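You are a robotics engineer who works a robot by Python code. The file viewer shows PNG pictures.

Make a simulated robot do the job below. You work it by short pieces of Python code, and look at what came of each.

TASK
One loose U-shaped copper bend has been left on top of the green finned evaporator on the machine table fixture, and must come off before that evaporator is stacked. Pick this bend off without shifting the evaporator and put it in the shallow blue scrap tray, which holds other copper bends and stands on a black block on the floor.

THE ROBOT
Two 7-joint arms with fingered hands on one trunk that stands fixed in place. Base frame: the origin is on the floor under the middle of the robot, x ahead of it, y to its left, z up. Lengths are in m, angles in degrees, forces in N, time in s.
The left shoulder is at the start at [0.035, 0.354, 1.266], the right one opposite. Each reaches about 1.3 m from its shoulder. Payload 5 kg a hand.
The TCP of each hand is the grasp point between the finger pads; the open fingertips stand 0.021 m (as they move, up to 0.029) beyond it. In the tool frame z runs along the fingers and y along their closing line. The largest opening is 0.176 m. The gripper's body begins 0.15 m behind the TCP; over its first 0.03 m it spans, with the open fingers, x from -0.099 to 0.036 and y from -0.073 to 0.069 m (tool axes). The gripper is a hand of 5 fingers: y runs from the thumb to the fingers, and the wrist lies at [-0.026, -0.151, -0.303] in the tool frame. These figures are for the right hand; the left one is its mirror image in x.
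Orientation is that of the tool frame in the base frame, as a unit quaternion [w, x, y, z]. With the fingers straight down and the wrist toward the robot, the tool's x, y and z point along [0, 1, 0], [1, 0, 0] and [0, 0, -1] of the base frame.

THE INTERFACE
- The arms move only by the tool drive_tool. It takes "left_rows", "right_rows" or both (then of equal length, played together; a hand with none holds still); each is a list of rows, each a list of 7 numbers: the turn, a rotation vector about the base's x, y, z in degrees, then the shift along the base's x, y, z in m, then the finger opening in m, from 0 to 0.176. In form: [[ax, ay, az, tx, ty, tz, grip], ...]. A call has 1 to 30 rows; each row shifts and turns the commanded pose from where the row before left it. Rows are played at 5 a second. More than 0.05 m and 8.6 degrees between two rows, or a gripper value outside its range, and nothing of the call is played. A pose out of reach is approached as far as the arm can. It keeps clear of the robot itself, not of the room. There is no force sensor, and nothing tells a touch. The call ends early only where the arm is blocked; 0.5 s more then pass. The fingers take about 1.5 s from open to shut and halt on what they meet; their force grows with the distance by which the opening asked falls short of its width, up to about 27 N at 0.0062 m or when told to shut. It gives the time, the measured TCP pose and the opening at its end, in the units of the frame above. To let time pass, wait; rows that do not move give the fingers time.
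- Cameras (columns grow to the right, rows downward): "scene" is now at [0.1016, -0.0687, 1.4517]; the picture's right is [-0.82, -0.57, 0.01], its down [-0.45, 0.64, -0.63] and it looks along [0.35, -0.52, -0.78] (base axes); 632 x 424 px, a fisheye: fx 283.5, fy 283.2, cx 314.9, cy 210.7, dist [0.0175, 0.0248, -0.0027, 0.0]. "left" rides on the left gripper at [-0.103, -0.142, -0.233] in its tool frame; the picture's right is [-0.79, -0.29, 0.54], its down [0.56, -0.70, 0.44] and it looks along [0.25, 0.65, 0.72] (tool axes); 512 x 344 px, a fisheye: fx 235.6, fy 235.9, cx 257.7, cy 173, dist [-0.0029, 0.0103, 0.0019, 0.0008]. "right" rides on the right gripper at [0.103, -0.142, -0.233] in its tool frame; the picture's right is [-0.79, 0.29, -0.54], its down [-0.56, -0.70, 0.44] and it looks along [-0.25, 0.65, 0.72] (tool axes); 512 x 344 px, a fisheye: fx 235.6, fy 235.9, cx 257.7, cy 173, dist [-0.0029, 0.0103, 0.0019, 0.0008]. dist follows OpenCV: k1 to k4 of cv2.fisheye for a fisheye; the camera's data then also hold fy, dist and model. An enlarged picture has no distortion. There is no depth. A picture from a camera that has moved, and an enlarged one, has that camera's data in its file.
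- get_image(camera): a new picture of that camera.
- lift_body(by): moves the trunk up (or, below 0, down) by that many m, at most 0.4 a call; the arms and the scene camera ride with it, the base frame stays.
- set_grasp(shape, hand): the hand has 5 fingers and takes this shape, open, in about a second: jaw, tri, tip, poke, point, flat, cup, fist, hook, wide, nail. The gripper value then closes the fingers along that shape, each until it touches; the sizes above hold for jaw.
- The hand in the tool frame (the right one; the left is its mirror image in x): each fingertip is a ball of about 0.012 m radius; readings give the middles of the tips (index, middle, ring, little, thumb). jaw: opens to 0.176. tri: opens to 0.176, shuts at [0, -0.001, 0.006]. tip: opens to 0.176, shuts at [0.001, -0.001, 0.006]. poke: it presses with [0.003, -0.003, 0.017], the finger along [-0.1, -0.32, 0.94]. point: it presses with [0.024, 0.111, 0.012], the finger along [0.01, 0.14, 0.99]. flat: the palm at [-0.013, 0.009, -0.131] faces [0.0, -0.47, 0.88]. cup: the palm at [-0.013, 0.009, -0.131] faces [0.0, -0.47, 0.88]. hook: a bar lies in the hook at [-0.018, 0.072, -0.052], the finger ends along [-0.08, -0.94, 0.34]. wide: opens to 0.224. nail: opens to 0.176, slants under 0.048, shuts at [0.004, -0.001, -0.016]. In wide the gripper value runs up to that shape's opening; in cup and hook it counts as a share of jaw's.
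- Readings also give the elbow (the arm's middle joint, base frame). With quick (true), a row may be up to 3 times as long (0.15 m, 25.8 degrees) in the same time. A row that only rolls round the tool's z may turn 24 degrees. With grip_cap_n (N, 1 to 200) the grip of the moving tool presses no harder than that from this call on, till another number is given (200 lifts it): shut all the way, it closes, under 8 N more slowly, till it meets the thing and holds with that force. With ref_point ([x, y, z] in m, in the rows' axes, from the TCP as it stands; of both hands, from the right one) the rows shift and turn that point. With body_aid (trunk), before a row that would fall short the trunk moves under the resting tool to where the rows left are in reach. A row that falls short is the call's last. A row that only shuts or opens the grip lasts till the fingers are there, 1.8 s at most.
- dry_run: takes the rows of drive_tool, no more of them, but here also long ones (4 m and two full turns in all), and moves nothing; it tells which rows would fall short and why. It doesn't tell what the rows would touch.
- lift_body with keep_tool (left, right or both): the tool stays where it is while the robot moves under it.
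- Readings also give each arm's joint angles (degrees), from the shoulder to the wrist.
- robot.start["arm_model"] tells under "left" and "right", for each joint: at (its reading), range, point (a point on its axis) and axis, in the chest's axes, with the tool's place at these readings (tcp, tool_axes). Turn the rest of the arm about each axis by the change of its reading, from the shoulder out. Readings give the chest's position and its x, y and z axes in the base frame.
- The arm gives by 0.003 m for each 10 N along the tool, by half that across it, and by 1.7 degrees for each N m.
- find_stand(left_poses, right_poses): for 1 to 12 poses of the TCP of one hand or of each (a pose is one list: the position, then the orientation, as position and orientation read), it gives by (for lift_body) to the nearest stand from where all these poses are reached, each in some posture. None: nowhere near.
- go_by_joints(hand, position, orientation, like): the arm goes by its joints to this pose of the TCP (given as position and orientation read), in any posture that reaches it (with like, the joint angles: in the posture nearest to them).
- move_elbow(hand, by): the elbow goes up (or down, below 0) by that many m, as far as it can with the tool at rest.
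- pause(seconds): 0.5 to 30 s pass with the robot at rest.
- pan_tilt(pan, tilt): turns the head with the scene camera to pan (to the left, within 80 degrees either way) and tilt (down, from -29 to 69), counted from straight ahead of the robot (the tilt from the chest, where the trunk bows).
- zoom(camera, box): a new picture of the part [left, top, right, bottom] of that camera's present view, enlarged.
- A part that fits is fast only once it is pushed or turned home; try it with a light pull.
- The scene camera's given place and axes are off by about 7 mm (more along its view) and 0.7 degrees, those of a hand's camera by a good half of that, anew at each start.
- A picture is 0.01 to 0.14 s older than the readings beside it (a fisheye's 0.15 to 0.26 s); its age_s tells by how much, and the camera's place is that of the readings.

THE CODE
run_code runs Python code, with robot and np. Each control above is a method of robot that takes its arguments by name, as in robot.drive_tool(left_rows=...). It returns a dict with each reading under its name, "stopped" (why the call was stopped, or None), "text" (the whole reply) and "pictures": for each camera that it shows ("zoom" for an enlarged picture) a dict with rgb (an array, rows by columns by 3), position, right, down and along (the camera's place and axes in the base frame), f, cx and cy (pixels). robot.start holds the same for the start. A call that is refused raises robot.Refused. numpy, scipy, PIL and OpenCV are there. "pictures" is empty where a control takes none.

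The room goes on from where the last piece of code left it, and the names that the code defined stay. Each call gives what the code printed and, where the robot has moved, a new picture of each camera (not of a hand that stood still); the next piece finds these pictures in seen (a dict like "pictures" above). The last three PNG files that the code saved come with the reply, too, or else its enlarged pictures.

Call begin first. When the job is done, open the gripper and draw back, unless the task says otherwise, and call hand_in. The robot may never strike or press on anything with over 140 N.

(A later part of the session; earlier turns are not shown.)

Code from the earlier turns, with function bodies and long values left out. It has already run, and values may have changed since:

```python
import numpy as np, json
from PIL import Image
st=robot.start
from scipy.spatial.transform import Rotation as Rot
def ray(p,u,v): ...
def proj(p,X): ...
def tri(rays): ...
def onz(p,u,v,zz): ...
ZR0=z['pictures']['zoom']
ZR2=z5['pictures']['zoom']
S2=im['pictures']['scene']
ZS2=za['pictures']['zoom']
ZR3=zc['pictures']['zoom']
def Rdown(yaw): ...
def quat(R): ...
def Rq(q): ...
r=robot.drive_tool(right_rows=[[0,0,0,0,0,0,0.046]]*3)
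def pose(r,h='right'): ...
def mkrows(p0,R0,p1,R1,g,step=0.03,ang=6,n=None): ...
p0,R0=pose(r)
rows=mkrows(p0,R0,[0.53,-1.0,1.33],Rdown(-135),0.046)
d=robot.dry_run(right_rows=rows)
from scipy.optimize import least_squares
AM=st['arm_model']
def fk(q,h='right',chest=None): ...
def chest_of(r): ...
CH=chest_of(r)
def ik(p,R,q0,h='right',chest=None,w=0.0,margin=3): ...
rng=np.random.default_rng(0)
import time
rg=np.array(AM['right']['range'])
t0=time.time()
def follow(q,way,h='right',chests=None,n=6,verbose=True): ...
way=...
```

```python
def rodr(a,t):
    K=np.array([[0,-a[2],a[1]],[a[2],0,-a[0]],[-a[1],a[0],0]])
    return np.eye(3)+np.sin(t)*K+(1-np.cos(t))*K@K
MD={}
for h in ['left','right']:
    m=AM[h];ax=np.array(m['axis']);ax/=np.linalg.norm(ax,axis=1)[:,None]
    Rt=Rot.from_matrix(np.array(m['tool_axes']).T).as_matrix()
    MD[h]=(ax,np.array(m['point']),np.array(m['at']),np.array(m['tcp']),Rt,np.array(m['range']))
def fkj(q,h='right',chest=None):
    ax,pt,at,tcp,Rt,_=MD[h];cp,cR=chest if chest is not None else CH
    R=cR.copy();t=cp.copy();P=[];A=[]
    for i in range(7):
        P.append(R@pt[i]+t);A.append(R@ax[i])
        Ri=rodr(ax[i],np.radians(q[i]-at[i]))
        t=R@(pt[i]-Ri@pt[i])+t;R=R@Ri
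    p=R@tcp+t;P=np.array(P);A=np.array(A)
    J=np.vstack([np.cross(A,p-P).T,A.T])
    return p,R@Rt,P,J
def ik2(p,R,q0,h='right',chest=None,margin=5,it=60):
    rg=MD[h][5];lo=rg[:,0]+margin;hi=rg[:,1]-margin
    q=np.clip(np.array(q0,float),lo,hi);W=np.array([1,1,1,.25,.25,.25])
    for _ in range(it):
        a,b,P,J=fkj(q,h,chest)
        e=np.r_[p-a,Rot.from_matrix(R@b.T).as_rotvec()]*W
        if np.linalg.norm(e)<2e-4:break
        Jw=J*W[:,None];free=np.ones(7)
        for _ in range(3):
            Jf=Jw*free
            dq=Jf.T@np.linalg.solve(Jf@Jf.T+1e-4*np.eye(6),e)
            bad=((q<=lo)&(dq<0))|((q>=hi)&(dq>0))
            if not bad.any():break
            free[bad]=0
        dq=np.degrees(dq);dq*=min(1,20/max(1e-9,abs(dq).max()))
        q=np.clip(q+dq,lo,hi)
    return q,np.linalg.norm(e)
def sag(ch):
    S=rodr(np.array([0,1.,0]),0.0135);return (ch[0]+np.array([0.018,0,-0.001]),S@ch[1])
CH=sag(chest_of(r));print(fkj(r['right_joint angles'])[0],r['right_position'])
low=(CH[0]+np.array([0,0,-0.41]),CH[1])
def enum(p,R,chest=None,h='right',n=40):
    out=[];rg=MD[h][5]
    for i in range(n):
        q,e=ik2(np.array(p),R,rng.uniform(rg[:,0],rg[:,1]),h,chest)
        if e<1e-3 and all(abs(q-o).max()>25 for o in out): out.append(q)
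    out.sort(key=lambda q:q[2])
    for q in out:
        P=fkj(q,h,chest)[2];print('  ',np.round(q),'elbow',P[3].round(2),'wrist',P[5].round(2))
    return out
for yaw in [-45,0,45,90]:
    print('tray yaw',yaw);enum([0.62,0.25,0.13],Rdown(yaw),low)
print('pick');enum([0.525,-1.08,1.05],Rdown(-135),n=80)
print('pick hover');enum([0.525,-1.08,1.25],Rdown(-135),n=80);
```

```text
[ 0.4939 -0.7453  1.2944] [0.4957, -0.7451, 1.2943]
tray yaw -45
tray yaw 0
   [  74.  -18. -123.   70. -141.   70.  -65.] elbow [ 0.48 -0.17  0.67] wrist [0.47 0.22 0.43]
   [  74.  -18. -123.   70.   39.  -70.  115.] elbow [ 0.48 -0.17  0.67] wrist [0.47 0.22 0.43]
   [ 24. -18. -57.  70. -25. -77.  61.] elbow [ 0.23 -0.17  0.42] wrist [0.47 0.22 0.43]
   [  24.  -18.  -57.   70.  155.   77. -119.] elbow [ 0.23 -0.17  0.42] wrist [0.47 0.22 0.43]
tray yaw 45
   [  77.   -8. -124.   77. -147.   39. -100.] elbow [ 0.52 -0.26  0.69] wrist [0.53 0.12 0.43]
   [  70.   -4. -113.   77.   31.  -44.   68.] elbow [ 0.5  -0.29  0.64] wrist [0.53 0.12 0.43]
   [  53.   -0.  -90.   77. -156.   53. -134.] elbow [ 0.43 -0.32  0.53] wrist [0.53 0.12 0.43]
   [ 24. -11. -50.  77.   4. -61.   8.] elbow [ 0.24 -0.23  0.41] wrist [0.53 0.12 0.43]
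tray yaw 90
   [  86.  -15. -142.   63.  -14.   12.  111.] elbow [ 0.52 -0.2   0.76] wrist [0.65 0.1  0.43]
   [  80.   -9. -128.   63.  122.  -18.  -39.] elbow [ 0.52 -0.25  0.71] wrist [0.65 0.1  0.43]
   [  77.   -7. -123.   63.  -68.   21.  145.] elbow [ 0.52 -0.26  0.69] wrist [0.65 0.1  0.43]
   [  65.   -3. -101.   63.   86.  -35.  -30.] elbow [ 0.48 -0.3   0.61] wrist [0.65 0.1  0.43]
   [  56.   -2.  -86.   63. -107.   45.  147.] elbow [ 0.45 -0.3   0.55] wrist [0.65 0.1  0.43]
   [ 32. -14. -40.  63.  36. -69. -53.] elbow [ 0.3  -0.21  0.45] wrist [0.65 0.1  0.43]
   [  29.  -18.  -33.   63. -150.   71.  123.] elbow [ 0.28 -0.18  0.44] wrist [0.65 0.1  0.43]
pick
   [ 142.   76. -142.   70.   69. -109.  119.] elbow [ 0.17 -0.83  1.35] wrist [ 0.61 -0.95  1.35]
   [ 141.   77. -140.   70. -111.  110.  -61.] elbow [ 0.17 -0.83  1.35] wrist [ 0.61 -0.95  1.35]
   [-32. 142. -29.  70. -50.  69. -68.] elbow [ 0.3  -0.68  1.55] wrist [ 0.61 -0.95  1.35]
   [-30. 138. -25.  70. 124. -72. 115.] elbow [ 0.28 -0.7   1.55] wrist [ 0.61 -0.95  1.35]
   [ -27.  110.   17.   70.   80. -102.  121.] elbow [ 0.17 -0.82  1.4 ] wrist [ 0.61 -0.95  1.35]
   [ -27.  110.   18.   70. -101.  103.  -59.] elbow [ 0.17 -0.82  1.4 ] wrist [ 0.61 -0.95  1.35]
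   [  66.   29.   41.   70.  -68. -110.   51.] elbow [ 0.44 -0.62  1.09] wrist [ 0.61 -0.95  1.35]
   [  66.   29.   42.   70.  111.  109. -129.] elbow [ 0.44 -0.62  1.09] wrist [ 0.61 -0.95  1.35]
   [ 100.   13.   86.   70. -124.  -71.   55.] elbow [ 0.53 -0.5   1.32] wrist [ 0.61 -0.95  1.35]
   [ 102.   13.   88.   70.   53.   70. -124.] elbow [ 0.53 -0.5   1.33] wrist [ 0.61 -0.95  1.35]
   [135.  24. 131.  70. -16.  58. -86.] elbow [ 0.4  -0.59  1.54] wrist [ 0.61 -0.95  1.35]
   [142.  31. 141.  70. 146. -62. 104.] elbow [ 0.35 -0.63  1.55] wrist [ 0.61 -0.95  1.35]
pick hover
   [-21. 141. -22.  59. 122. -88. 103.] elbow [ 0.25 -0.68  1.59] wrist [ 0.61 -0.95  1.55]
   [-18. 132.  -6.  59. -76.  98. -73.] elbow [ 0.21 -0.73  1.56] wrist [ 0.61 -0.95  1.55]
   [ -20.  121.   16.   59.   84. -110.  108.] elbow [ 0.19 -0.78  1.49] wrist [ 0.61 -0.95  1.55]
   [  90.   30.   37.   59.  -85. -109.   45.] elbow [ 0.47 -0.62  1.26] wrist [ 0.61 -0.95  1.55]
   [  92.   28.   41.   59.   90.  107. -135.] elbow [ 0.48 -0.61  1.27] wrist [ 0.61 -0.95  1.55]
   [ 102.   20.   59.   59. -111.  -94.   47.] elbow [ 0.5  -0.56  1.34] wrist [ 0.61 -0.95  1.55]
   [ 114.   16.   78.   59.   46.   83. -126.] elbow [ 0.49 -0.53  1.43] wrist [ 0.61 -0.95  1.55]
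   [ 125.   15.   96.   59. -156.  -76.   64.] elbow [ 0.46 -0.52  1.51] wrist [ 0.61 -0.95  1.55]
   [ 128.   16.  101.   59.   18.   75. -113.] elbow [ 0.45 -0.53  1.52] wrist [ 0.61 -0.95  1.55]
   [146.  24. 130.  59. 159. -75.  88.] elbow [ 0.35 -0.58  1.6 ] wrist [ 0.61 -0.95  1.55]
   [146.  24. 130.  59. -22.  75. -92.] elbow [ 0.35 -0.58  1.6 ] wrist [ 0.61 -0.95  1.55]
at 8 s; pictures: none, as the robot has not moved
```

```python
def chz(dz): return (CH[0]+np.array([0,0,dz]),CH[1])
for dz in [0.15,0.25,0.35]:
    print('pick dz',dz);enum([0.525,-1.08,1.05],Rdown(-135),chz(dz),n=100)
```

```text
pick dz 0.15
   [ 128.   77. -142.   71. -107.   96.  -54.] elbow [ 0.18 -0.83  1.47] wrist [ 0.61 -0.95  1.35]
   [ 128.   77. -142.   71.   73.  -96.  126.] elbow [ 0.18 -0.83  1.47] wrist [ 0.61 -0.95  1.35]
   [  91.   81.  -94.   71. -119.  104.  -57.] elbow [ 0.17 -0.84  1.41] wrist [ 0.61 -0.95  1.35]
   [  80.   81.  -81.   71.   59. -106.  122.] elbow [ 0.17 -0.84  1.39] wrist [ 0.61 -0.95  1.35]
   [  61.   79.  -57.   71. -127.  109.  -60.] elbow [ 0.17 -0.84  1.37] wrist [ 0.61 -0.95  1.35]
   [  57.   79.  -52.   71.   51. -110.  119.] elbow [ 0.17 -0.84  1.36] wrist [ 0.61 -0.95  1.35]
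   [-46. 140. -27.  71. 132. -58. 118.] elbow [ 0.35 -0.69  1.63] wrist [ 0.61 -0.95  1.35]
   [-44. 137. -23.  71. -53.  60. -60.] elbow [ 0.34 -0.71  1.63] wrist [ 0.61 -0.95  1.35]
   [-39. 114.   8.  71.  89. -85. 128.] elbow [ 0.22 -0.81  1.54] wrist [ 0.61 -0.95  1.35]
   [-39. 113.  10.  71. -92.  85. -52.] elbow [ 0.21 -0.81  1.54] wrist [ 0.61 -0.95  1.35]
   [  51.   29.   42.   71.  125.  108. -119.] elbow [ 0.38 -0.62  1.14] wrist [ 0.61 -0.95  1.35]
   [  56.   24.   50.   71.  -65. -102.   58.] elbow [ 0.42 -0.58  1.16] wrist [ 0.61 -0.95  1.35]
   [ -61.  101.   50.   71. -110.   99.  -54.] elbow [ 0.18 -0.84  1.45] wrist [ 0.61 -0.95  1.35]
   [-61. 101.  50.  71.  70. -99. 126.] elbow [ 0.18 -0.84  1.45] wrist [ 0.61 -0.95  1.35]
   [  75.   14.   75.   71.   84.   80. -126.] elbow [ 0.5  -0.51  1.27] wrist [ 0.61 -0.95  1.35]
   [  88.   13.   90.   71. -114.  -67.   58.] elbow [ 0.53 -0.5   1.36] wrist [ 0.61 -0.95  1.35]
   [ 101.   15.  106.   71.   42.   56. -113.] elbow [ 0.52 -0.51  1.46] wrist [ 0.61 -0.95  1.35]
   [127.  31. 142.  71. 154. -51. 106.] elbow [ 0.41 -0.63  1.62] wrist [ 0.61 -0.95  1.35]
   [128.  32. 142.  71. -27.  51. -73.] elbow [ 0.41 -0.64  1.62] wrist [ 0.61 -0.95  1.35]
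pick dz 0.25
   [ 109.   75. -132.   68.   74.  -89.  130.] elbow [ 0.2  -0.83  1.53] wrist [ 0.61 -0.95  1.35]
   [ 103.   76. -124.   68. -108.   90.  -51.] elbow [ 0.2  -0.83  1.52] wrist [ 0.61 -0.95  1.35]
   [  82.   78.  -96.   68. -116.   95.  -53.] elbow [ 0.19 -0.84  1.48] wrist [ 0.61 -0.95  1.35]
   [ 71.  78. -80.  68.  61. -98. 126.] elbow [ 0.18 -0.83  1.47] wrist [ 0.61 -0.95  1.35]
   [  59.   77.  -65.   68. -123.  100.  -55.] elbow [ 0.18 -0.83  1.45] wrist [ 0.61 -0.95  1.35]
   [  34.   70.  -26.   68.   40. -108.  117.] elbow [ 0.17 -0.82  1.37] wrist [ 0.61 -0.95  1.35]
   [  31.   67.  -17.   68. -146.  110.  -66.] elbow [ 0.17 -0.81  1.35] wrist [ 0.61 -0.95  1.35]
   [-54. 133. -15.  68. 123. -58. 125.] elbow [ 0.35 -0.73  1.66] wrist [ 0.61 -0.95  1.35]
   [-54. 132. -14.  68. -59.  59. -54.] elbow [ 0.35 -0.73  1.66] wrist [ 0.61 -0.95  1.35]
   [-61. 108.  31.  68.  81. -84. 131.] elbow [ 0.22 -0.82  1.56] wrist [ 0.61 -0.95  1.35]
   [-61. 108.  31.  68. -99.  84. -49.] elbow [ 0.22 -0.82  1.56] wrist [ 0.61 -0.95  1.35]
   [  45.   27.   44.   68.  -50. -103.   68.] elbow [ 0.35 -0.6   1.2 ] wrist [ 0.61 -0.95  1.35]
   [  55.   19.   60.   68.  110.   92. -118.] elbow [ 0.42 -0.55  1.24] wrist [ 0.61 -0.95  1.35]
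   [ 68.  15.  77.  68. -90. -78.  59.] elbow [ 0.48 -0.51  1.31] wrist [ 0.61 -0.95  1.35]
   [  90.   15.  105.   68.   54.   56. -113.] elbow [ 0.52 -0.52  1.47] wrist [ 0.61 -0.95  1.35]
   [  90.   15.  106.   68. -127.  -55.   67.] elbow [ 0.52 -0.52  1.47] wrist [ 0.61 -0.95  1.35]
   [102.  20. 122.  68.  26.  47. -99.] elbow [ 0.51 -0.55  1.56] wrist [ 0.61 -0.95  1.35]
   [ 104.   21.  124.   68. -159.  -46.   83.] elbow [ 0.5  -0.56  1.57] wrist [ 0.61 -0.95  1.35]
   [114.  30. 140.  68. -13.  45. -77.] elbow [ 0.46 -0.62  1.63] wrist [ 0.61 -0.95  1.35]
pick dz 0.35
   [ 102.   68. -142.   61.   85.  -75.  133.] elbow [ 0.26 -0.81  1.61] wrist [ 0.61 -0.95  1.35]
   [ 101.   68. -141.   61.  -96.   76.  -48.] elbow [ 0.26 -0.81  1.61] wrist [ 0.61 -0.95  1.35]
   [  81.   73. -107.   61. -110.   84.  -49.] elbow [ 0.22 -0.82  1.56] wrist [ 0.61 -0.95  1.35]
   [  46.   71.  -55.   61. -128.   94.  -55.] elbow [ 0.19 -0.82  1.49] wrist [ 0.61 -0.95  1.35]
   [ 44.  71. -52.  61.  51. -95. 125.] elbow [ 0.19 -0.82  1.48] wrist [ 0.61 -0.95  1.35]
   [  30.   63.  -22.   61.   33. -102.  117.] elbow [ 0.18 -0.79  1.42] wrist [ 0.61 -0.95  1.35]
   [  27.   58.  -10.   61. -157.  104.  -68.] elbow [ 0.19 -0.78  1.38] wrist [ 0.61 -0.95  1.35]
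   [ 32.  36.  28.  61. 156. 104. -93.] elbow [ 0.26 -0.66  1.28] wrist [ 0.61 -0.95  1.35]
   [ 38.  28.  41.  61. -42. -99.  78.] elbow [ 0.31 -0.61  1.27] wrist [ 0.61 -0.95  1.35]
   [  44.   23.   52.   61.  124.   92. -108.] elbow [ 0.36 -0.57  1.29] wrist [ 0.61 -0.95  1.35]
   [  61.   16.   78.   61.   94.   75. -114.] elbow [ 0.45 -0.52  1.36] wrist [ 0.61 -0.95  1.35]
   [ 65.  15.  84.  61. -93. -70.  66.] elbow [ 0.47 -0.52  1.39] wrist [ 0.61 -0.95  1.35]
   [  82.   17.  109.   61. -124.  -54.   72.] elbow [ 0.51 -0.53  1.5 ] wrist [ 0.61 -0.95  1.35]
   [  95.   24.  129.   61. -159.  -44.   88.] elbow [ 0.5  -0.58  1.6 ] wrist [ 0.61 -0.95  1.35]
   [ 96.  24. 131.  61.  18.  44. -91.] elbow [ 0.5  -0.58  1.6 ] wrist [ 0.61 -0.95  1.35]
at 8 s; pictures: none, as the robot has not moved
```

```python
def snap(cam,name=None):
    p=robot.get_image(camera=cam)['pictures'][cam]
    if name: Image.fromarray(p['rgb']).save(name)
    return p
robot.pan_tilt(pan=70,tilt=15);S3=snap('scene','a.png')
robot.pan_tilt(pan=0,tilt=0);S4=snap('scene','b.png')
robot.pan_tilt(pan=-80,tilt=-10);S5=snap('scene')
way=[([0.525,-1.08,1.05],-135,0.28),([0.525,-1.08,1.3],-135,0.28),([0.8,-0.7,1.3],-80,0.28),([0.8,-0.2,1.2],-20,0.28),([0.7,0.1,0.9],20,0.1),([0.7,0.1,0.5],30,-0.3),([0.62,0.28,0.15],45,-0.41)]
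for q0 in [[90,77,-105,68,-113,92,-52],[90,77,-105,68,67,-92,128]]:
    q=np.array(q0,float);print(q0)
    for k in range(len(way)-1):
        (pa,ya,da),(pb,yb,db)=way[k],way[k+1];em=0
        for s in np.linspace(0,1,11):
            ch=chz(da*(1-s)+db*s);q,e=ik2(np.array(pa)*(1-s)+np.array(pb)*s,Rdown(ya*(1-s)+yb*s),q,chest=ch);em=max(em,e)
        print('  ',q.round(),round(em,4),fkj(q,chest=ch)[2][3].round(2))
```

```text
[90, 77, -105, 68, -113, 92, -52]
   [ 130.   79. -128.   71. -115.  110.  -61.] 0.0 [ 0.17 -0.84  1.6 ]
   [ 122.   55. -124.   91. -109.   93.  -69.] 0.0 [ 0.33 -0.75  1.67]
   [ 112.   30. -118.  108. -119.   74.  -75.] 0.0 [ 0.48 -0.57  1.67]
   [ 102.    8. -117.  102. -131.   58.  -86.] 0.0 [ 0.55 -0.39  1.41]
   [ 102.   10. -119.  102. -130.   50.  -95.] 0.0 [ 0.55 -0.4   1.02]
   [  80.  -12. -126.   75. -143.   38.  -99.] 0.0 [ 0.51 -0.22  0.72]
[90, 77, -105, 68, 67, -92, 128]
   [ 130.   79. -128.   71.   65. -110.  119.] 0.0 [ 0.17 -0.84  1.6 ]
   [ 122.   55. -124.   91.   71.  -93.  111.] 0.0 [ 0.33 -0.75  1.67]
   [ 112.   30. -118.  108.   61.  -74.  105.] 0.0 [ 0.48 -0.57  1.67]
   [ 102.    8. -117.  102.   49.  -58.   94.] 0.0 [ 0.55 -0.39  1.41]
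   [ 102.   10. -119.  102.   50.  -50.   85.] 0.0 [ 0.55 -0.4   1.02]
   [  80.  -12. -126.   75.   37.  -38.   81.] 0.0 [ 0.51 -0.22  0.72]
at 14 s; pictures: scene, a.png, b.png
```

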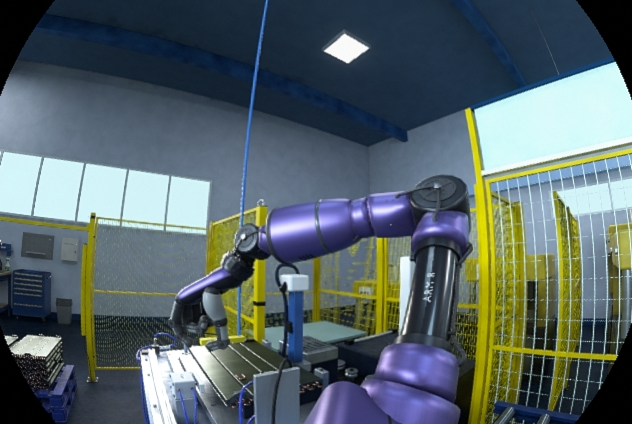

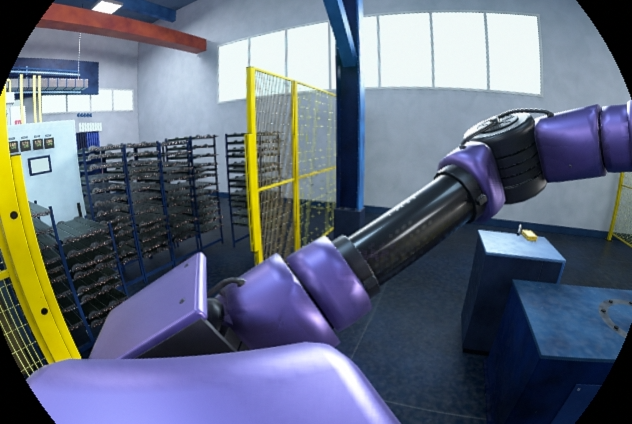

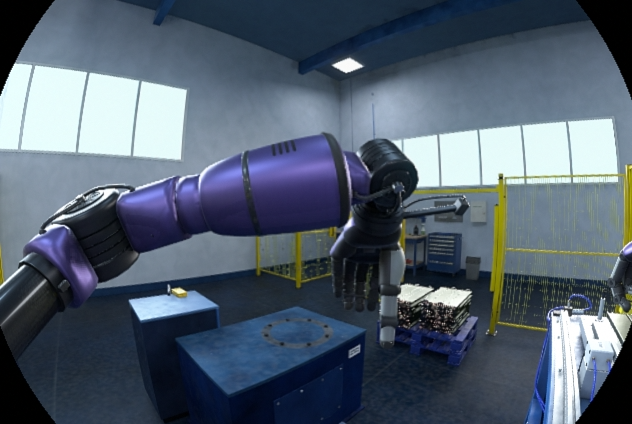

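```python
robot.pan_tilt(pan=-55,tilt=25)
r=robot.lift_body(by=0.28);print(r['text'])
```

```text
clock: 19.5
left_position: [0.7199, -0.1372, 1.5726]
left_orientation: [0.001, 0.707, 0.707, 0.0]
left_width: 0.1757
left_shape: jaw
left_fingertips: [[-0.0109, 0.0998, 0.006], [0.0194, 0.0997, 0.0062], [0.0476, 0.1008, 0.0002], [0.0753, 0.0987, -0.0317], [-0.0001, -0.1011, 0.0035]]
left_joint angles: [120.2, 1.9, -86.5, 81.4, -98.1, 92.0, -100.9]
left_elbow: [0.4539, 0.3347, 1.8005]
right_position: [0.4947, -0.7457, 1.5729]
right_orientation: [-0.003, 0.707, 0.707, 0.0]
right_width: 0.0469
right_shape: nail
right_fingertips: [[0.0019, 0.0361, -0.0142], [-0.0159, -0.0068, -0.0816], [-0.0439, -0.0116, -0.0963], [-0.0634, -0.0141, -0.1086], [0.0032, -0.0378, -0.0158]]
right_joint angles: [24.6, 147.4, -32.0, 109.9, -27.8, 43.8, 160.0]
right_elbow: [-0.1201, -0.6397, 1.9334]
trunk travel left (down, up): [-0.705, 0.096]
chest position: [0.0226, 0.0001, 1.5467]
chest axes: [[0.9999, 0.0, -0.0159], [0.0, 1.0, 0.0002], [0.0159, -0.0002, 0.9999]]
head pan, tilt: [-55.0, 25.0]
at 20 s; pictures: scene, right, left
```

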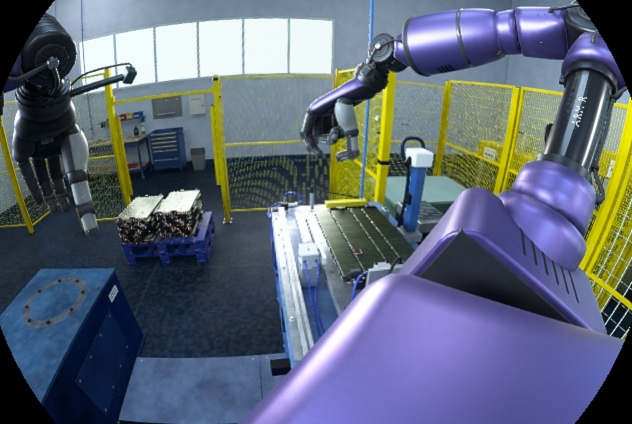

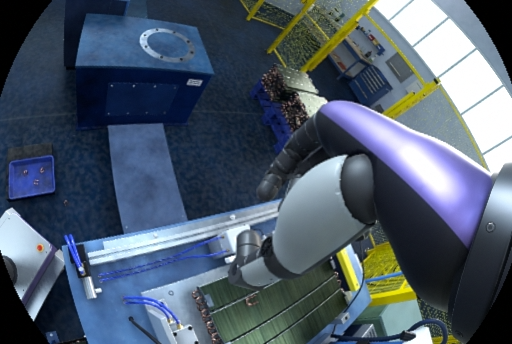

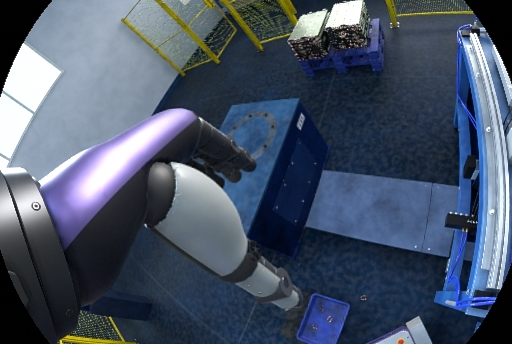

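```python
CH=sag(chest_of(r));print(fkj(r['right_joint angles'])[0],r['right_position'])
R1=seen['right'];L1=seen['left'];S6=seen['scene']
def zoom(cam,box,name=None):
    p=robot.zoom(camera=cam,box=[int(b) for b in box])['pictures']['zoom']
    if name: Image.fromarray(p['rgb']).save(name)
    return p
ZS4=zoom('scene',[320,120,460,300]);ZR4=zoom('right',[0,140,210,344]);ZL1=zoom('left',[380,180,512,344])
```

```text
[ 0.4949 -0.7454  1.5716] [0.4947, -0.7457, 1.5729]
at 20 s; pictures: 043_zoom.png, 044_zoom.png, 045_zoom.png
```

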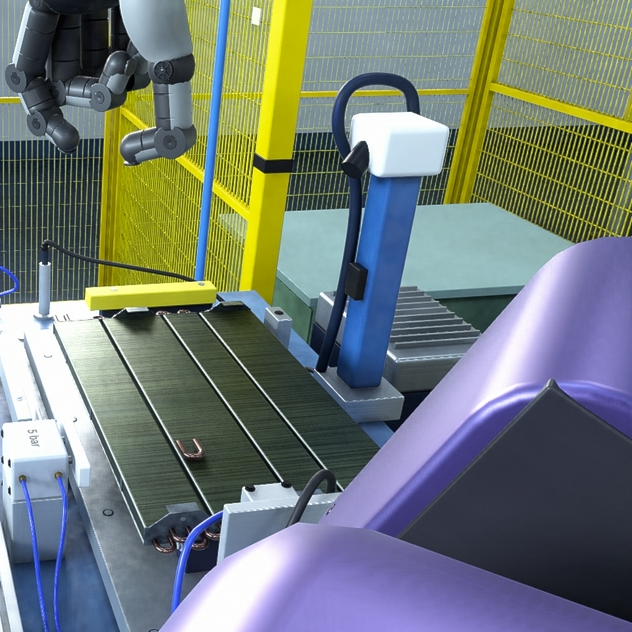

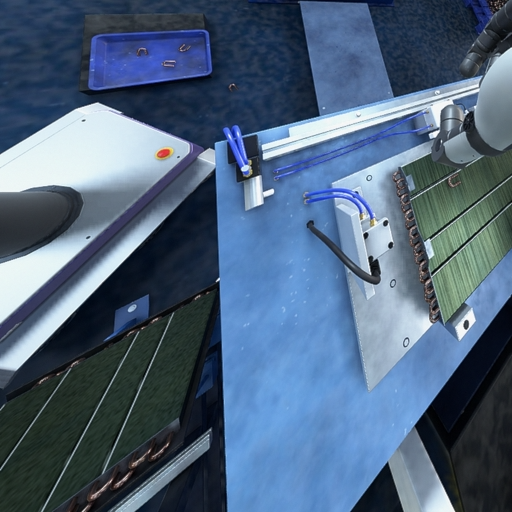

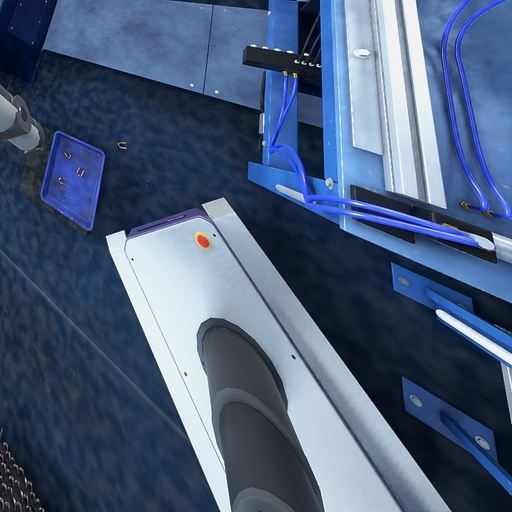

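```python
def T(n,*a):
    X,e=tri([ray(p,u,v) for p,u,v in a]);print(n,X,np.round(e,4));return X
T('postbox top front',(ZS4,400,127),(ZS2,434,110))
T('plate TL',(ZS4,225,506),(ZS2,297,338))
T('plate TL R',(ZS4,225,506),(ZR4,354,213),(ZR3,443,215))
T('bend',(ZS4,190,450),(ZS2,252,346),(ZR0,172,232),(ZR4,455,180))
T('table corner',(ZR4,215,142),(ZL1,341,229),(ZR3,186,82))
T('estop',(ZR4,164,153),(ZL1,203,241))
T('base FR',(ZR4,198,148),(ZL1,203,207))
T('base bumper FR',(ZR4,212,149),(ZL1,224,198))
T('base bumper FL',(ZR4,84,105),(ZL1,107,236))
T('lower frame',(ZL1,249,163),(st['pictures']['left'],442,292))
T('manifold',(ZL1,245,47),(st['pictures']['left'],455,196))
TC=[T('tray1',(ZR4,211,74),(ZL1,104,151)),T('tray2',(ZR4,208,30),(ZL1,55,130)),T('tray3',(ZR4,92,35),(ZL1,41,198)),T('tray4',(ZR4,88,89),(ZL1,93,231))]
print(np.mean(TC,0))
T('pedestal top near-right',(R1,214,73),(L1,298,98))
T('pedestal top near-left',(R1,77,66),(S6,25,395))
T('pedestal bottom',(R1,79,128),(L1,297,254))
```

```text
postbox top front [ 0.4432 -1.5884  1.4429] [0.0069 0.0069]
plate TL [ 0.3606 -0.7772  1.2242] [0. 0.]
plate TL R [ 0.3473 -0.7604  1.2418] [0.0067 0.0019 0.0051]
bend [ 0.5202 -1.0518  1.0815] [0.0069 0.0062 0.0093 0.0042]
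table corner [ 0.3684 -0.396   0.9167] [0.0007 0.0012 0.0012]
estop [ 0.2802 -0.1121  0.2863] [0.0004 0.0004]
base FR [ 0.3446 -0.1753  0.2232] [0.0104 0.0104]
base bumper FR [ 0.3647 -0.26    0.3613] [0.0149 0.0149]
base bumper FL [0.3401 0.2757 0.1688] [0.0165 0.0165]
lower frame [ 0.3743 -0.5036 -0.3864] [0.0029 0.0029]
manifold [ 0.7711 -0.6858  0.4205] [0.0031 0.0031]
tray1 [0.6515 0.1034 0.1129] [0.0035 0.0035]
tray2 [0.8486 0.3173 0.1102] [0.0016 0.0016]
tray3 [0.5702 0.5372 0.1628] [0.0022 0.0022]
tray4 [0.3834 0.3198 0.1862] [0.0048 0.0048]
[0.6134 0.3194 0.143 ]
pedestal top near-right [ 1.923  -0.3619  0.7331] [0.002 0.002]
pedestal top near-left [1.2234 0.3847 0.7413] [0.0371 0.0371]
pedestal bottom [1.1591 0.3003 0.1549] [0.0097 0.0097]
at 20 s; pictures: none, as the robot has not moved
```

```python
q0=np.array(r['right_joint angles'])
for tgt,yaw,seed in [([0.62,-0.8,1.5],-45,[110,70,-110,100,50,-70,130]),([0.6,-0.85,1.45],-90,[110,70,-110,100,60,-90,120]),([0.6,-0.85,1.45],-90,[110,70,-110,100,-120,90,-60])]:
    q1,e=ik2(np.array(tgt),Rdown(yaw),seed);print(q1.round(),e)
    for s in np.linspace(0,1,9):
        p,R,P,_=fkj(q0*(1-s)+q1*s);print('   ',p.round(2),'z',R[:,2].round(2),'el',P[3].round(2),'wr',P[5].round(2))
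```

```text
[ 132.   85. -103.  107.   68.  -99.   58.] 2.1484207877074915e-05
    [ 0.49 -0.75  1.57] z [-0.  0. -1.] el [-0.09 -0.64  1.93] wr [ 0.34 -0.77  1.87]
    [ 0.56 -0.8   1.64] z [ 0.46  0.1  -0.88] el [-0.16 -0.7   1.85] wr [ 0.28 -0.84  1.83]
    [ 0.59 -0.88  1.7 ] z [ 0.76  0.06 -0.64] el [-0.18 -0.74  1.76] wr [ 0.26 -0.89  1.78]
    [ 0.6  -0.98  1.71] z [ 0.88 -0.07 -0.47] el [-0.18 -0.79  1.67] wr [ 0.27 -0.91  1.72]
    [ 0.62 -1.04  1.66] z [ 0.87 -0.18 -0.46] el [-0.14 -0.82  1.6 ] wr [ 0.31 -0.9   1.68]
    [ 0.65 -1.04  1.58] z [ 0.78 -0.19 -0.6 ] el [-0.08 -0.84  1.55] wr [ 0.36 -0.87  1.67]
    [ 0.68 -0.98  1.52] z [ 0.61 -0.1  -0.79] el [-0.01 -0.85  1.53] wr [ 0.42 -0.83  1.69]
    [ 0.67 -0.89  1.49] z [ 0.34 -0.01 -0.94] el [ 0.05 -0.85  1.55] wr [ 0.47 -0.78  1.74]
    [ 0.62 -0.8   1.5 ] z [-0.  0. -1.] el [ 0.11 -0.85  1.59] wr [ 0.49 -0.71  1.8 ]
[ 155.   74. -142.  101.   70. -109.  102.] 2.929983877109922e-07
    [ 0.49 -0.75  1.57] z [-0.  0. -1.] el [-0.09 -0.64  1.93] wr [ 0.34 -0.77  1.87]
    [ 0.55 -0.83  1.62] z [ 0.49  0.18 -0.86] el [-0.17 -0.71  1.83] wr [ 0.27 -0.87  1.81]
    [ 0.58 -0.93  1.64] z [ 0.8   0.17 -0.58] el [-0.19 -0.76  1.72] wr [ 0.24 -0.92  1.71]
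    [ 0.61 -1.02  1.59] z [ 0.91  0.06 -0.41] el [-0.16 -0.8   1.62] wr [ 0.28 -0.94  1.62]
    [ 0.66 -1.05  1.51] z [ 0.9  -0.02 -0.43] el [-0.1  -0.83  1.55] wr [ 0.36 -0.91  1.57]
    [ 0.71 -1.01  1.42] z [ 0.81 -0.01 -0.58] el [-0.02 -0.85  1.52] wr [ 0.44 -0.86  1.56]
    [ 0.73 -0.94  1.38] z [ 0.63  0.03 -0.78] el [ 0.06 -0.85  1.54] wr [ 0.52 -0.8   1.6 ]
    [ 0.7  -0.88  1.39] z [ 0.34  0.04 -0.94] el [ 0.12 -0.85  1.59] wr [ 0.56 -0.74  1.67]
    [ 0.6  -0.85  1.45] z [ 0. -0. -1.] el [ 0.14 -0.83  1.68] wr [ 0.57 -0.7   1.75]
[ 155.   74. -142.  101. -110.  109.  -78.] 3.0532068344226563e-07
    [ 0.49 -0.75  1.57] z [-0.  0. -1.] el [-0.09 -0.64  1.93] wr [ 0.34 -0.77  1.87]
    [ 0.4  -0.85  1.5 ] z [ 0.03 -0.2  -0.98] el [-0.17 -0.71  1.83] wr [ 0.27 -0.87  1.81]
    [ 0.37 -0.9   1.4 ] z [ 0.16 -0.34 -0.93] el [-0.19 -0.76  1.72] wr [ 0.24 -0.92  1.71]
    [ 0.4  -0.9   1.31] z [ 0.4  -0.36 -0.84] el [-0.16 -0.8   1.62] wr [ 0.28 -0.94  1.62]
    [ 0.48 -0.87  1.25] z [ 0.64 -0.2  -0.74] el [-0.1  -0.83  1.55] wr [ 0.35 -0.91  1.57]
    [ 0.55 -0.82  1.24] z [ 0.72  0.09 -0.69] el [-0.02 -0.85  1.52] wr [ 0.44 -0.86  1.56]
    [ 0.61 -0.79  1.27] z [ 0.58  0.31 -0.75] el [ 0.06 -0.85  1.54] wr [ 0.52 -0.8   1.6 ]
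    [ 0.63 -0.8   1.34] z [ 0.3   0.29 -0.91] el [ 0.12 -0.85  1.59] wr [ 0.56 -0.74  1.67]
    [ 0.6  -0.85  1.45] z [ 0. -0. -1.] el [ 0.14 -0.83  1.68] wr [ 0.57 -0.7   1.75]
at 20 s; pictures: none, as the robot has not moved
```

```python
robot.pan_tilt(pan=-80,tilt=-10);S7=snap('scene')
Image.fromarray(np.hstack([S5['rgb'],S7['rgb']])).resize((1896,636),Image.LANCZOS).save('a.png')
print(S5['position'],S7['position'])
```

```text
[ 0.0719 -0.0942  1.5566] [ 0.0532 -0.0942  1.838 ]
at 21 s; pictures: scene, a.png
```

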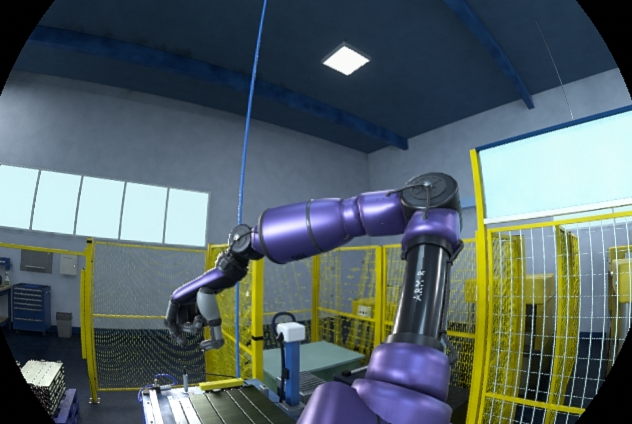

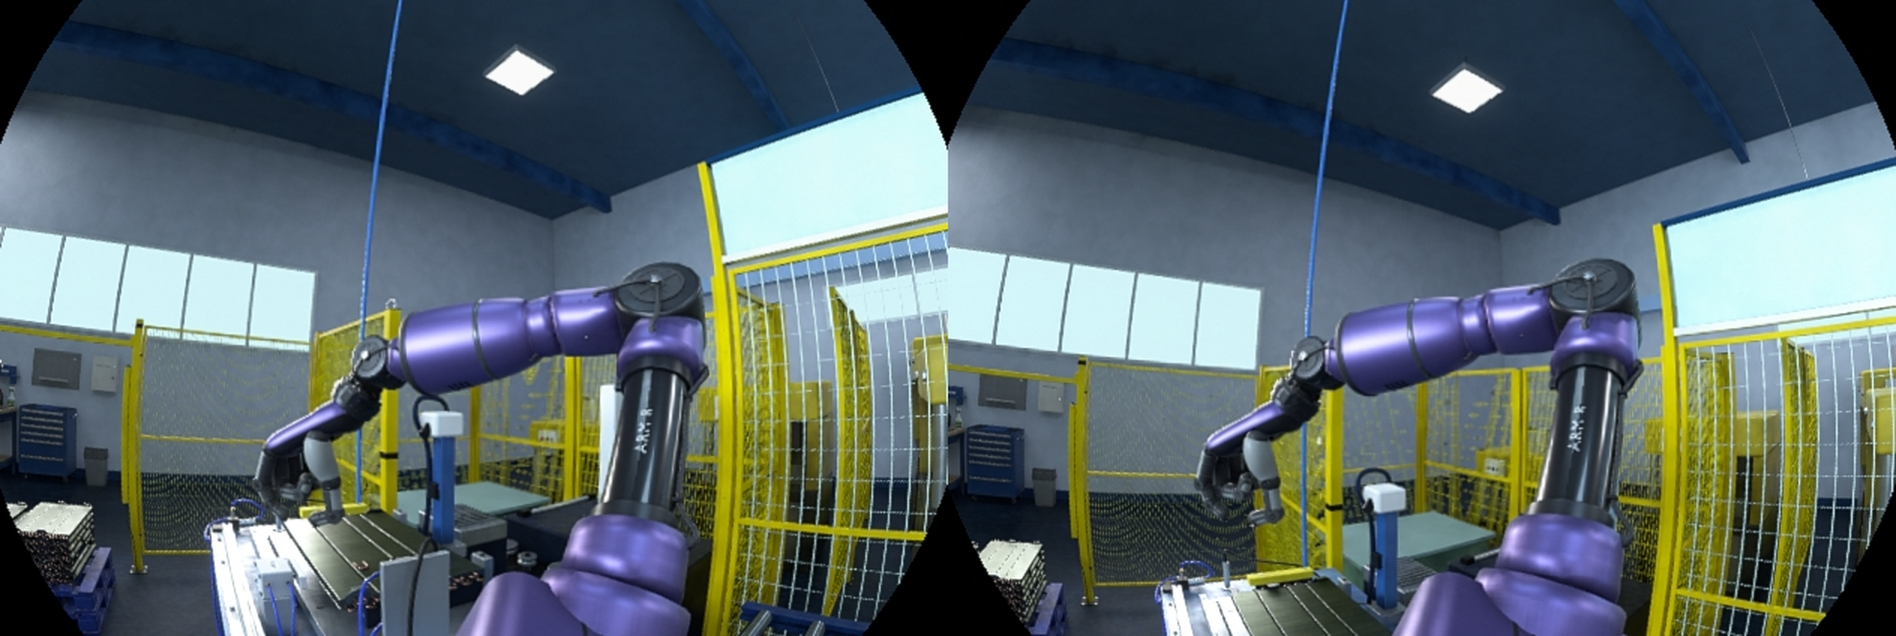

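```python
T('fence top',(S5,470,109),(S7,(1660-948)/1.5,225/1.5))
T('white post',(S5,403,300),(ZR4,432,500))
T('white post2',(S5,403,258),(S2,571,126))
o,d=ray(S5,403,258);print(o,d)
o,d=ray(ZR4,432,505);print(o,d,[ (o+d*(zz-o[2])/d[2]).round(2) for zz in (0.9,1.0,1.1,1.2)])
T('hose',(S5,241,200),(R1,350,320))
T('neighbor evap',(ZR4,142,326),(ZR3,95,370))
T('neighbor evap b',(ZR4,135,333),(ZR3,127,356))
T('foot',(ZR4,132,309),(ZR3,90,328))
```

```text
fence top [-0.6338 -1.6628  2.4682] [0.0003 0.0003]
white post [ 0.0397 -0.9834  1.3898] [0.0959 0.0959]
white post2 [-0.1645 -1.8473  1.5603] [0.0014 0.0014]
[ 0.0719 -0.0942  1.5566] [-0.1331 -0.9911  0.0026]
[ 0.3554 -0.6423  1.806 ] [-0.3741 -0.5637 -0.7364] [array([-0.1 , -1.34,  0.9 ]), array([-0.05, -1.26,  1.  ]), array([-0.  , -1.18,  1.1 ]), array([ 0.05, -1.11,  1.2 ])]
hose [ 0.3892 -0.7702  1.7074] [0.0036 0.0036]
neighbor evap [-0.1434 -0.4914  0.2818] [0.0068 0.0068]
neighbor evap b [-0.2344 -0.4819  0.0197] [0.0298 0.0298]
foot [-0.2149 -0.3751 -0.0506] [0.0019 0.0019]
at 21 s; pictures: none, as the robot has not moved
```

```python
robot.pan_tilt(pan=-60,tilt=25)
tgt=np.array([0.66,-0.98,1.42])
q1,e=ik2(tgt,Rdown(-60),[100,70,-85,85,60,-90,90]);print(q1.round(),e)
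for s in np.linspace(0,1,9):
    p,R,P,_=fkj(q0*(1-s)+q1*s);print('   ',p.round(2),'z',R[:,2].round(2),'el',P[3].round(2),'wr',P[5].round(2))
try:
    r=robot.go_by_joints(hand='right',position=tgt.tolist(),orientation=quat(Rdown(-60)),like=[float(x) for x in q1]);print(r['text'])
except robot.Refused as ex: print('refused',ex)
```

```text
[105.  84. -85.  87.  58. -90.  57.] 1.3026889531922963e-05
    [ 0.49 -0.75  1.57] z [-0.  0. -1.] el [-0.09 -0.64  1.93] wr [ 0.34 -0.77  1.87]
    [ 0.57 -0.81  1.64] z [ 0.43  0.06 -0.9 ] el [-0.14 -0.7   1.86] wr [ 0.3  -0.85  1.85]
    [ 0.6  -0.91  1.7 ] z [ 0.73  0.   -0.68] el [-0.16 -0.74  1.79] wr [ 0.28 -0.9   1.8 ]
    [ 0.61 -1.03  1.72] z [ 0.84 -0.16 -0.51] el [-0.15 -0.79  1.71] wr [ 0.29 -0.94  1.75]
    [ 0.61 -1.12  1.68] z [ 0.81 -0.31 -0.49] el [-0.12 -0.82  1.65] wr [ 0.32 -0.96  1.7 ]
    [ 0.62 -1.17  1.6 ] z [ 0.7  -0.37 -0.61] el [-0.07 -0.84  1.59] wr [ 0.37 -0.96  1.67]
    [ 0.65 -1.15  1.5 ] z [ 0.53 -0.31 -0.79] el [-0.01 -0.85  1.56] wr [ 0.43 -0.94  1.66]
    [ 0.66 -1.08  1.44] z [ 0.29 -0.15 -0.94] el [ 0.06 -0.85  1.55] wr [ 0.5  -0.91  1.68]
    [ 0.66 -0.98  1.42] z [ 0. -0. -1.] el [ 0.13 -0.85  1.57] wr [ 0.56 -0.86  1.72]
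clock: 29.4
left_position: [0.7198, -0.1373, 1.576]
left_orientation: [0.001, 0.708, 0.706, 0.001]
left_width: 0.1758
left_shape: jaw
left_fingertips: [[-0.0109, 0.0998, 0.006], [0.0194, 0.0997, 0.0062], [0.0476, 0.1008, 0.0002], [0.0753, 0.0987, -0.0317], [-0.0001, -0.1011, 0.0035]]
left_joint angles: [120.2, 2.0, -86.5, 81.6, -98.2, 92.0, -100.8]
left_elbow: [0.4541, 0.3365, 1.8037]
right_position: [0.6612, -0.9799, 1.4207]
right_orientation: [-0.001, 0.966, 0.258, 0.0]
right_width: 0.0469
right_shape: nail
right_fingertips: [[0.0019, 0.0361, -0.0142], [-0.0159, -0.0068, -0.0816], [-0.0439, -0.0116, -0.0963], [-0.0634, -0.0141, -0.1086], [0.0032, -0.0378, -0.0158]]
right_joint angles: [93.0, 84.0, -71.5, 87.0, 56.7, -91.3, 56.6]
right_elbow: [0.1081, -0.8471, 1.566]
trunk travel left (down, up): [-0.705, 0.096]
chest position: [0.0229, -0.0007, 1.5484]
chest axes: [[0.9999, -0.0001, -0.0158], [0.0001, 1.0, 0.0002], [0.0158, -0.0002, 0.9999]]
head pan, tilt: [-60.0, 24.9]
at 29 s; pictures: scene, right
```

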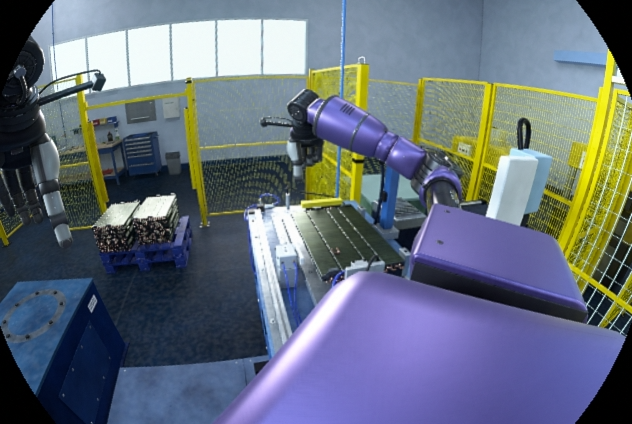

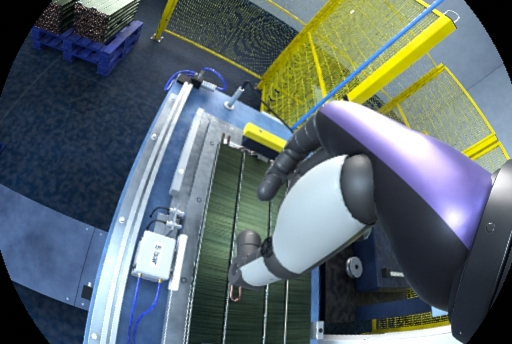

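```python
CMD={'right':pose(r,'right'),'left':pose(r,'left')}
G={'right':0.046,'left':0.176}
def brief(r,h='right'):
    p,R=pose(r,h)
    print(h,'pos',p,'yaw',round(np.degrees(np.arctan2(R[1,1],R[0,1])),1),'z',R[:,2].round(3),'w',r[h+'_width'],'q',r[h+'_joint angles'],'elbow',r[h+'_elbow'],'chest',r['chest position'],'stopped',r.get('stopped'))
def dry(p,R,h='right',step=0.03,ang=6):
    p0,R0=pose(r,h);d=robot.dry_run(**{h+'_rows':mkrows(p0,R0,p,R,G[h],step,ang)});print(d['text']);return d
def move(p,R,h='right',step=0.03,ang=6,g=None,**kw):
    global r
    if g is not None:G[h]=g
    p0,R0=CMD[h]
    rows=mkrows(p0,R0,np.array(p,float),R,G[h],step,ang)
    for i in range(0,len(rows),30):
        r=robot.drive_tool(**{h+'_rows':rows[i:i+30]},**kw)
        if r.get('stopped'): break
    pm,Rm=pose(r,h)
    if r.get('stopped') or np.linalg.norm(pm-p)>0.006:
        print('!!',r['text']);CMD[h]=(pm,Rm)
    else: CMD[h]=(np.array(p,float),R)
    brief(r,h);return r
ZA=zoom('right',[205,260,265,320])
d=dry([0.60,-1.03,1.27],Rdown(-100))
if 'short' not in d['text']:
    move([0.60,-1.03,1.27],Rdown(-100))
    dry([0.525,-1.07,1.18],Rdown(-135))
```

```text
every row is in reach
right fingertips at the last pose, as now bent (base frame): [[0.595, -1.066, 1.284], [0.585, -1.021, 1.351], [0.558, -1.011, 1.366], [0.54, -1.006, 1.377], [0.608, -0.994, 1.285]]
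right pos [ 0.5988 -1.0307  1.2683] yaw -99.8 z [-0.003 -0.006 -1.   ] w 0.0469 q [80.5, 82.8, -75.3, 83.8, 51.0, -99.9, 95.9] elbow [0.1196, -0.8453, 1.5403] chest [0.0233, 0.0005, 1.5474] stopped None
every row is in reach
right fingertips at the last pose, as now bent (base frame): [[0.501, -1.097, 1.195], [0.519, -1.054, 1.263], [0.502, -1.031, 1.278], [0.49, -1.016, 1.289], [0.554, -1.046, 1.197]]
at 32 s; pictures: scene, right, 052_zoom.png
```

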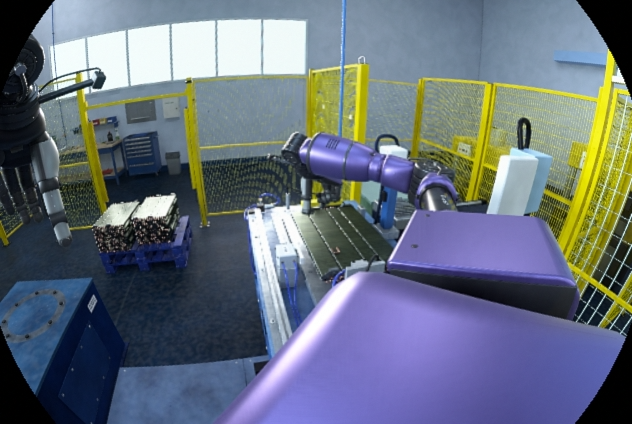

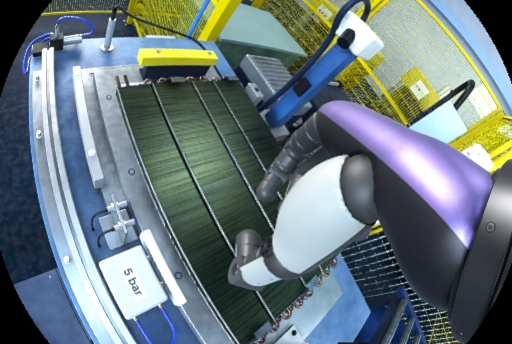

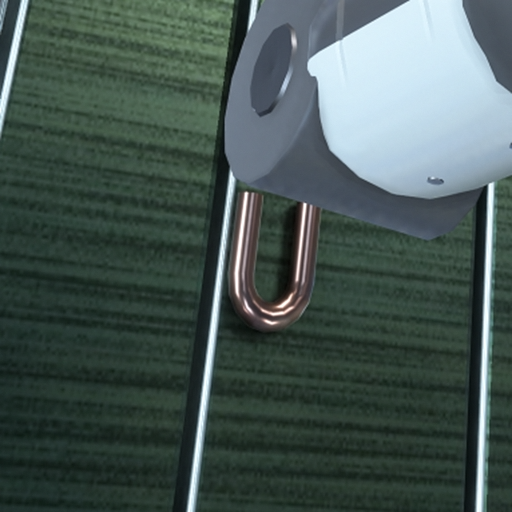

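```python
def zat(cam,X,half=25,name=None):
    p=snap(cam);u,v=proj(p,X);H,W=p['rgb'].shape[:2]
    b=[max(0,u-half),max(0,v-half),min(W,u+half),min(H,v+half)]
    return zoom(cam,b,name)
B0=np.array([0.522,-1.075,1.065])
move([0.53,-0.98,1.21],Rdown(-135))
ZB=zat('right',B0,28)
move([0.46,-1.08,1.17],Rdown(-135))
ZC=zat('right',B0,28)
print(proj(ZB,B0),proj(ZC,B0))
```

```text
right pos [ 0.529  -0.9823  1.2107] yaw -135.0 z [-0.001 -0.008 -1.   ] w 0.0469 q [74.1, 80.8, -74.7, 84.2, 60.6, -115.2, 132.5] elbow [0.1338, -0.841, 1.5273] chest [0.0238, 0.0003, 1.5498] stopped None
right pos [ 0.4587 -1.0801  1.1695] yaw -135.0 z [-0.003  0.003 -1.   ] w 0.0468 q [68.6, 87.1, -75.6, 78.6, 60.6, -104.1, 124.4] elbow [0.0808, -0.8481, 1.5342] chest [0.0238, 0.0001, 1.5498] stopped None
[268.2226 255.6803] [279.2406 236.0196]
at 35 s; pictures: scene, right, 059_zoom.png, 062_zoom.png
```

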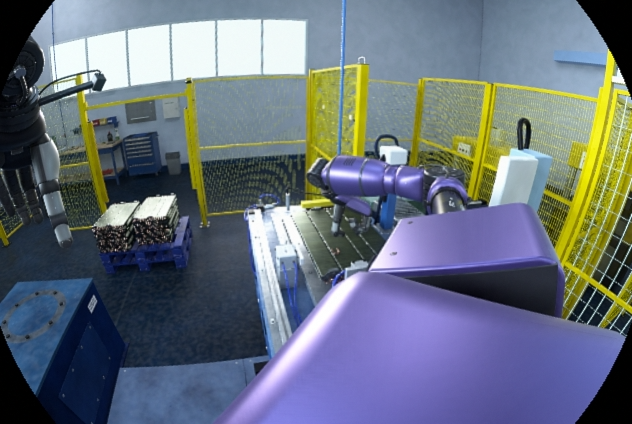

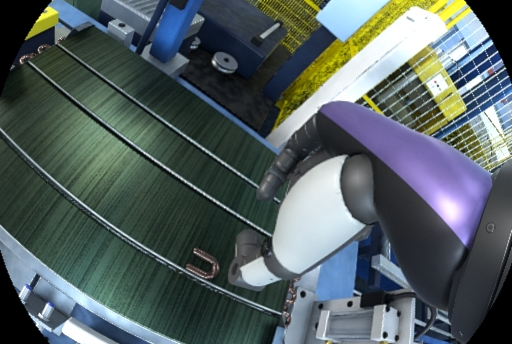

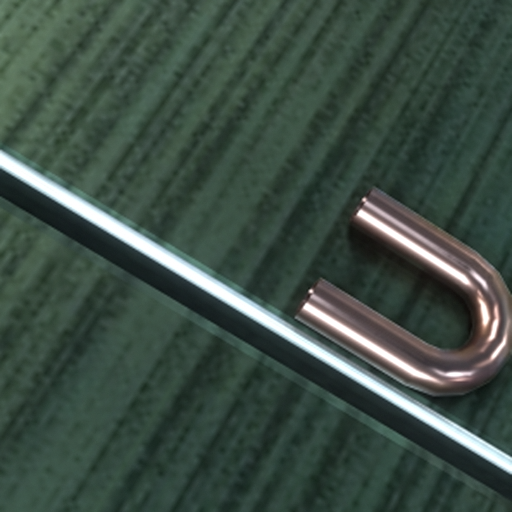

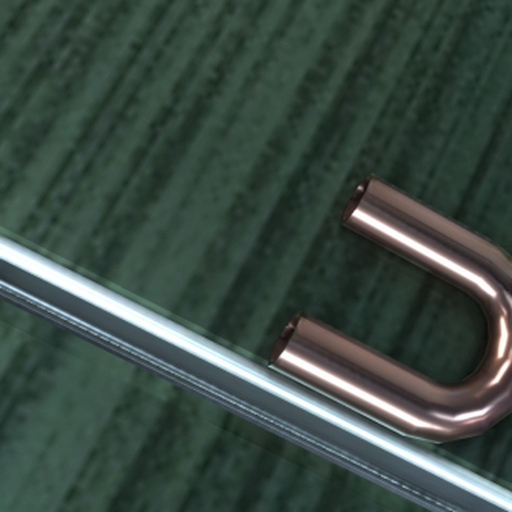

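```python
a=T('tipA',(ZB,307,299),(ZC,286,340));b=T('tipB',(ZB,363,205),(ZC,358,201));print(np.linalg.norm(a-b))
a=T('tipA',(ZB,307,299),(ZC,286,340),(ZA,250,192),(ZR2,277,134));b=T('tipB',(ZB,363,205),(ZC,358,201),(ZR2,317,229));print(np.linalg.norm(a-b))
a=T('tipA',(ZC,286,340),(ZA,250,192));a=T('tipA',(ZC,286,340),(ZR2,277,134))
ZC2=zat('right',[0.51,-1.055,1.075],35)
ZS5=zat('scene',[0.51,-1.055,1.085],40)
```

```text
tipA [ 0.533  -1.0556  1.0945] [0.0021 0.0021]
tipB [ 0.5153 -1.0732  1.096 ] [0.0024 0.0024]
0.02494886526807814
tipA [ 0.5329 -1.055   1.0929] [0.0024 0.0023 0.0013 0.001 ]
tipB [ 0.5151 -1.073   1.094 ] [0.0028 0.0023 0.0016]
0.0253302118596098
tipA [ 0.5313 -1.0569  1.0849] [0.0005 0.0005]
tipA [ 0.5342 -1.0565  1.091 ] [0.0004 0.0004]
at 35 s; pictures: 065_zoom.png, 067_zoom.png
```

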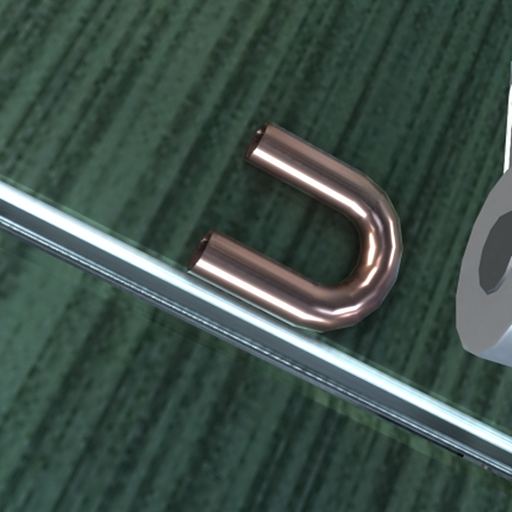

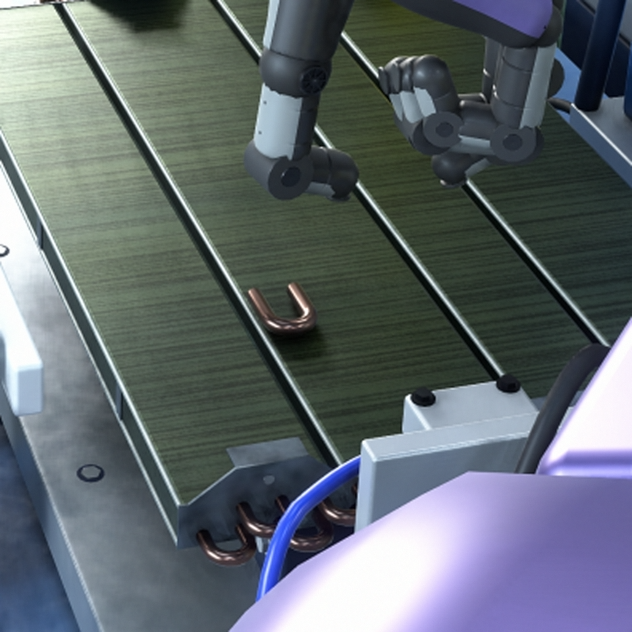

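```python
B0=np.array([0.512,-1.052,1.09])
move([0.40,-1.12,1.18],Rdown(-135))
ZD=zat('right',B0,30);rD=r
move([0.46,-1.09,1.16],Rdown(-105))
ZE=zat('right',B0,30);rE=r
move([0.53,-1.00,1.14],Rdown(-135))
ZF=zat('right',B0,34);rF=r
```

```text
right pos [ 0.4003 -1.1209  1.179 ] yaw -134.8 z [ 0.002 -0.001 -1.   ] w 0.0468 q [66.7, 93.2, -75.6, 79.9, 61.6, -100.3, 121.2] elbow [0.0305, -0.855, 1.5558] chest [0.0241, 0.0002, 1.5498] stopped None
right pos [ 0.458  -1.0896  1.1592] yaw -104.7 z [ 0.003 -0.004 -1.   ] w 0.0468 q [63.8, 96.4, -76.4, 90.5, 56.0, -84.5, 105.2] elbow [0.004, -0.8524, 1.5674] chest [0.0237, 0.0002, 1.5498] stopped None
right pos [ 0.5299 -1.0017  1.14  ] yaw -135.2 z [-0.012 -0.004 -1.   ] w 0.0468 q [65.2, 78.9, -71.6, 79.3, 59.6, -109.0, 132.1] elbow [0.146, -0.8348, 1.5049] chest [0.023, -0.0001, 1.5498] stopped None
at 40 s; pictures: scene, right, 070_zoom.png, 073_zoom.png, 076_zoom.png
```

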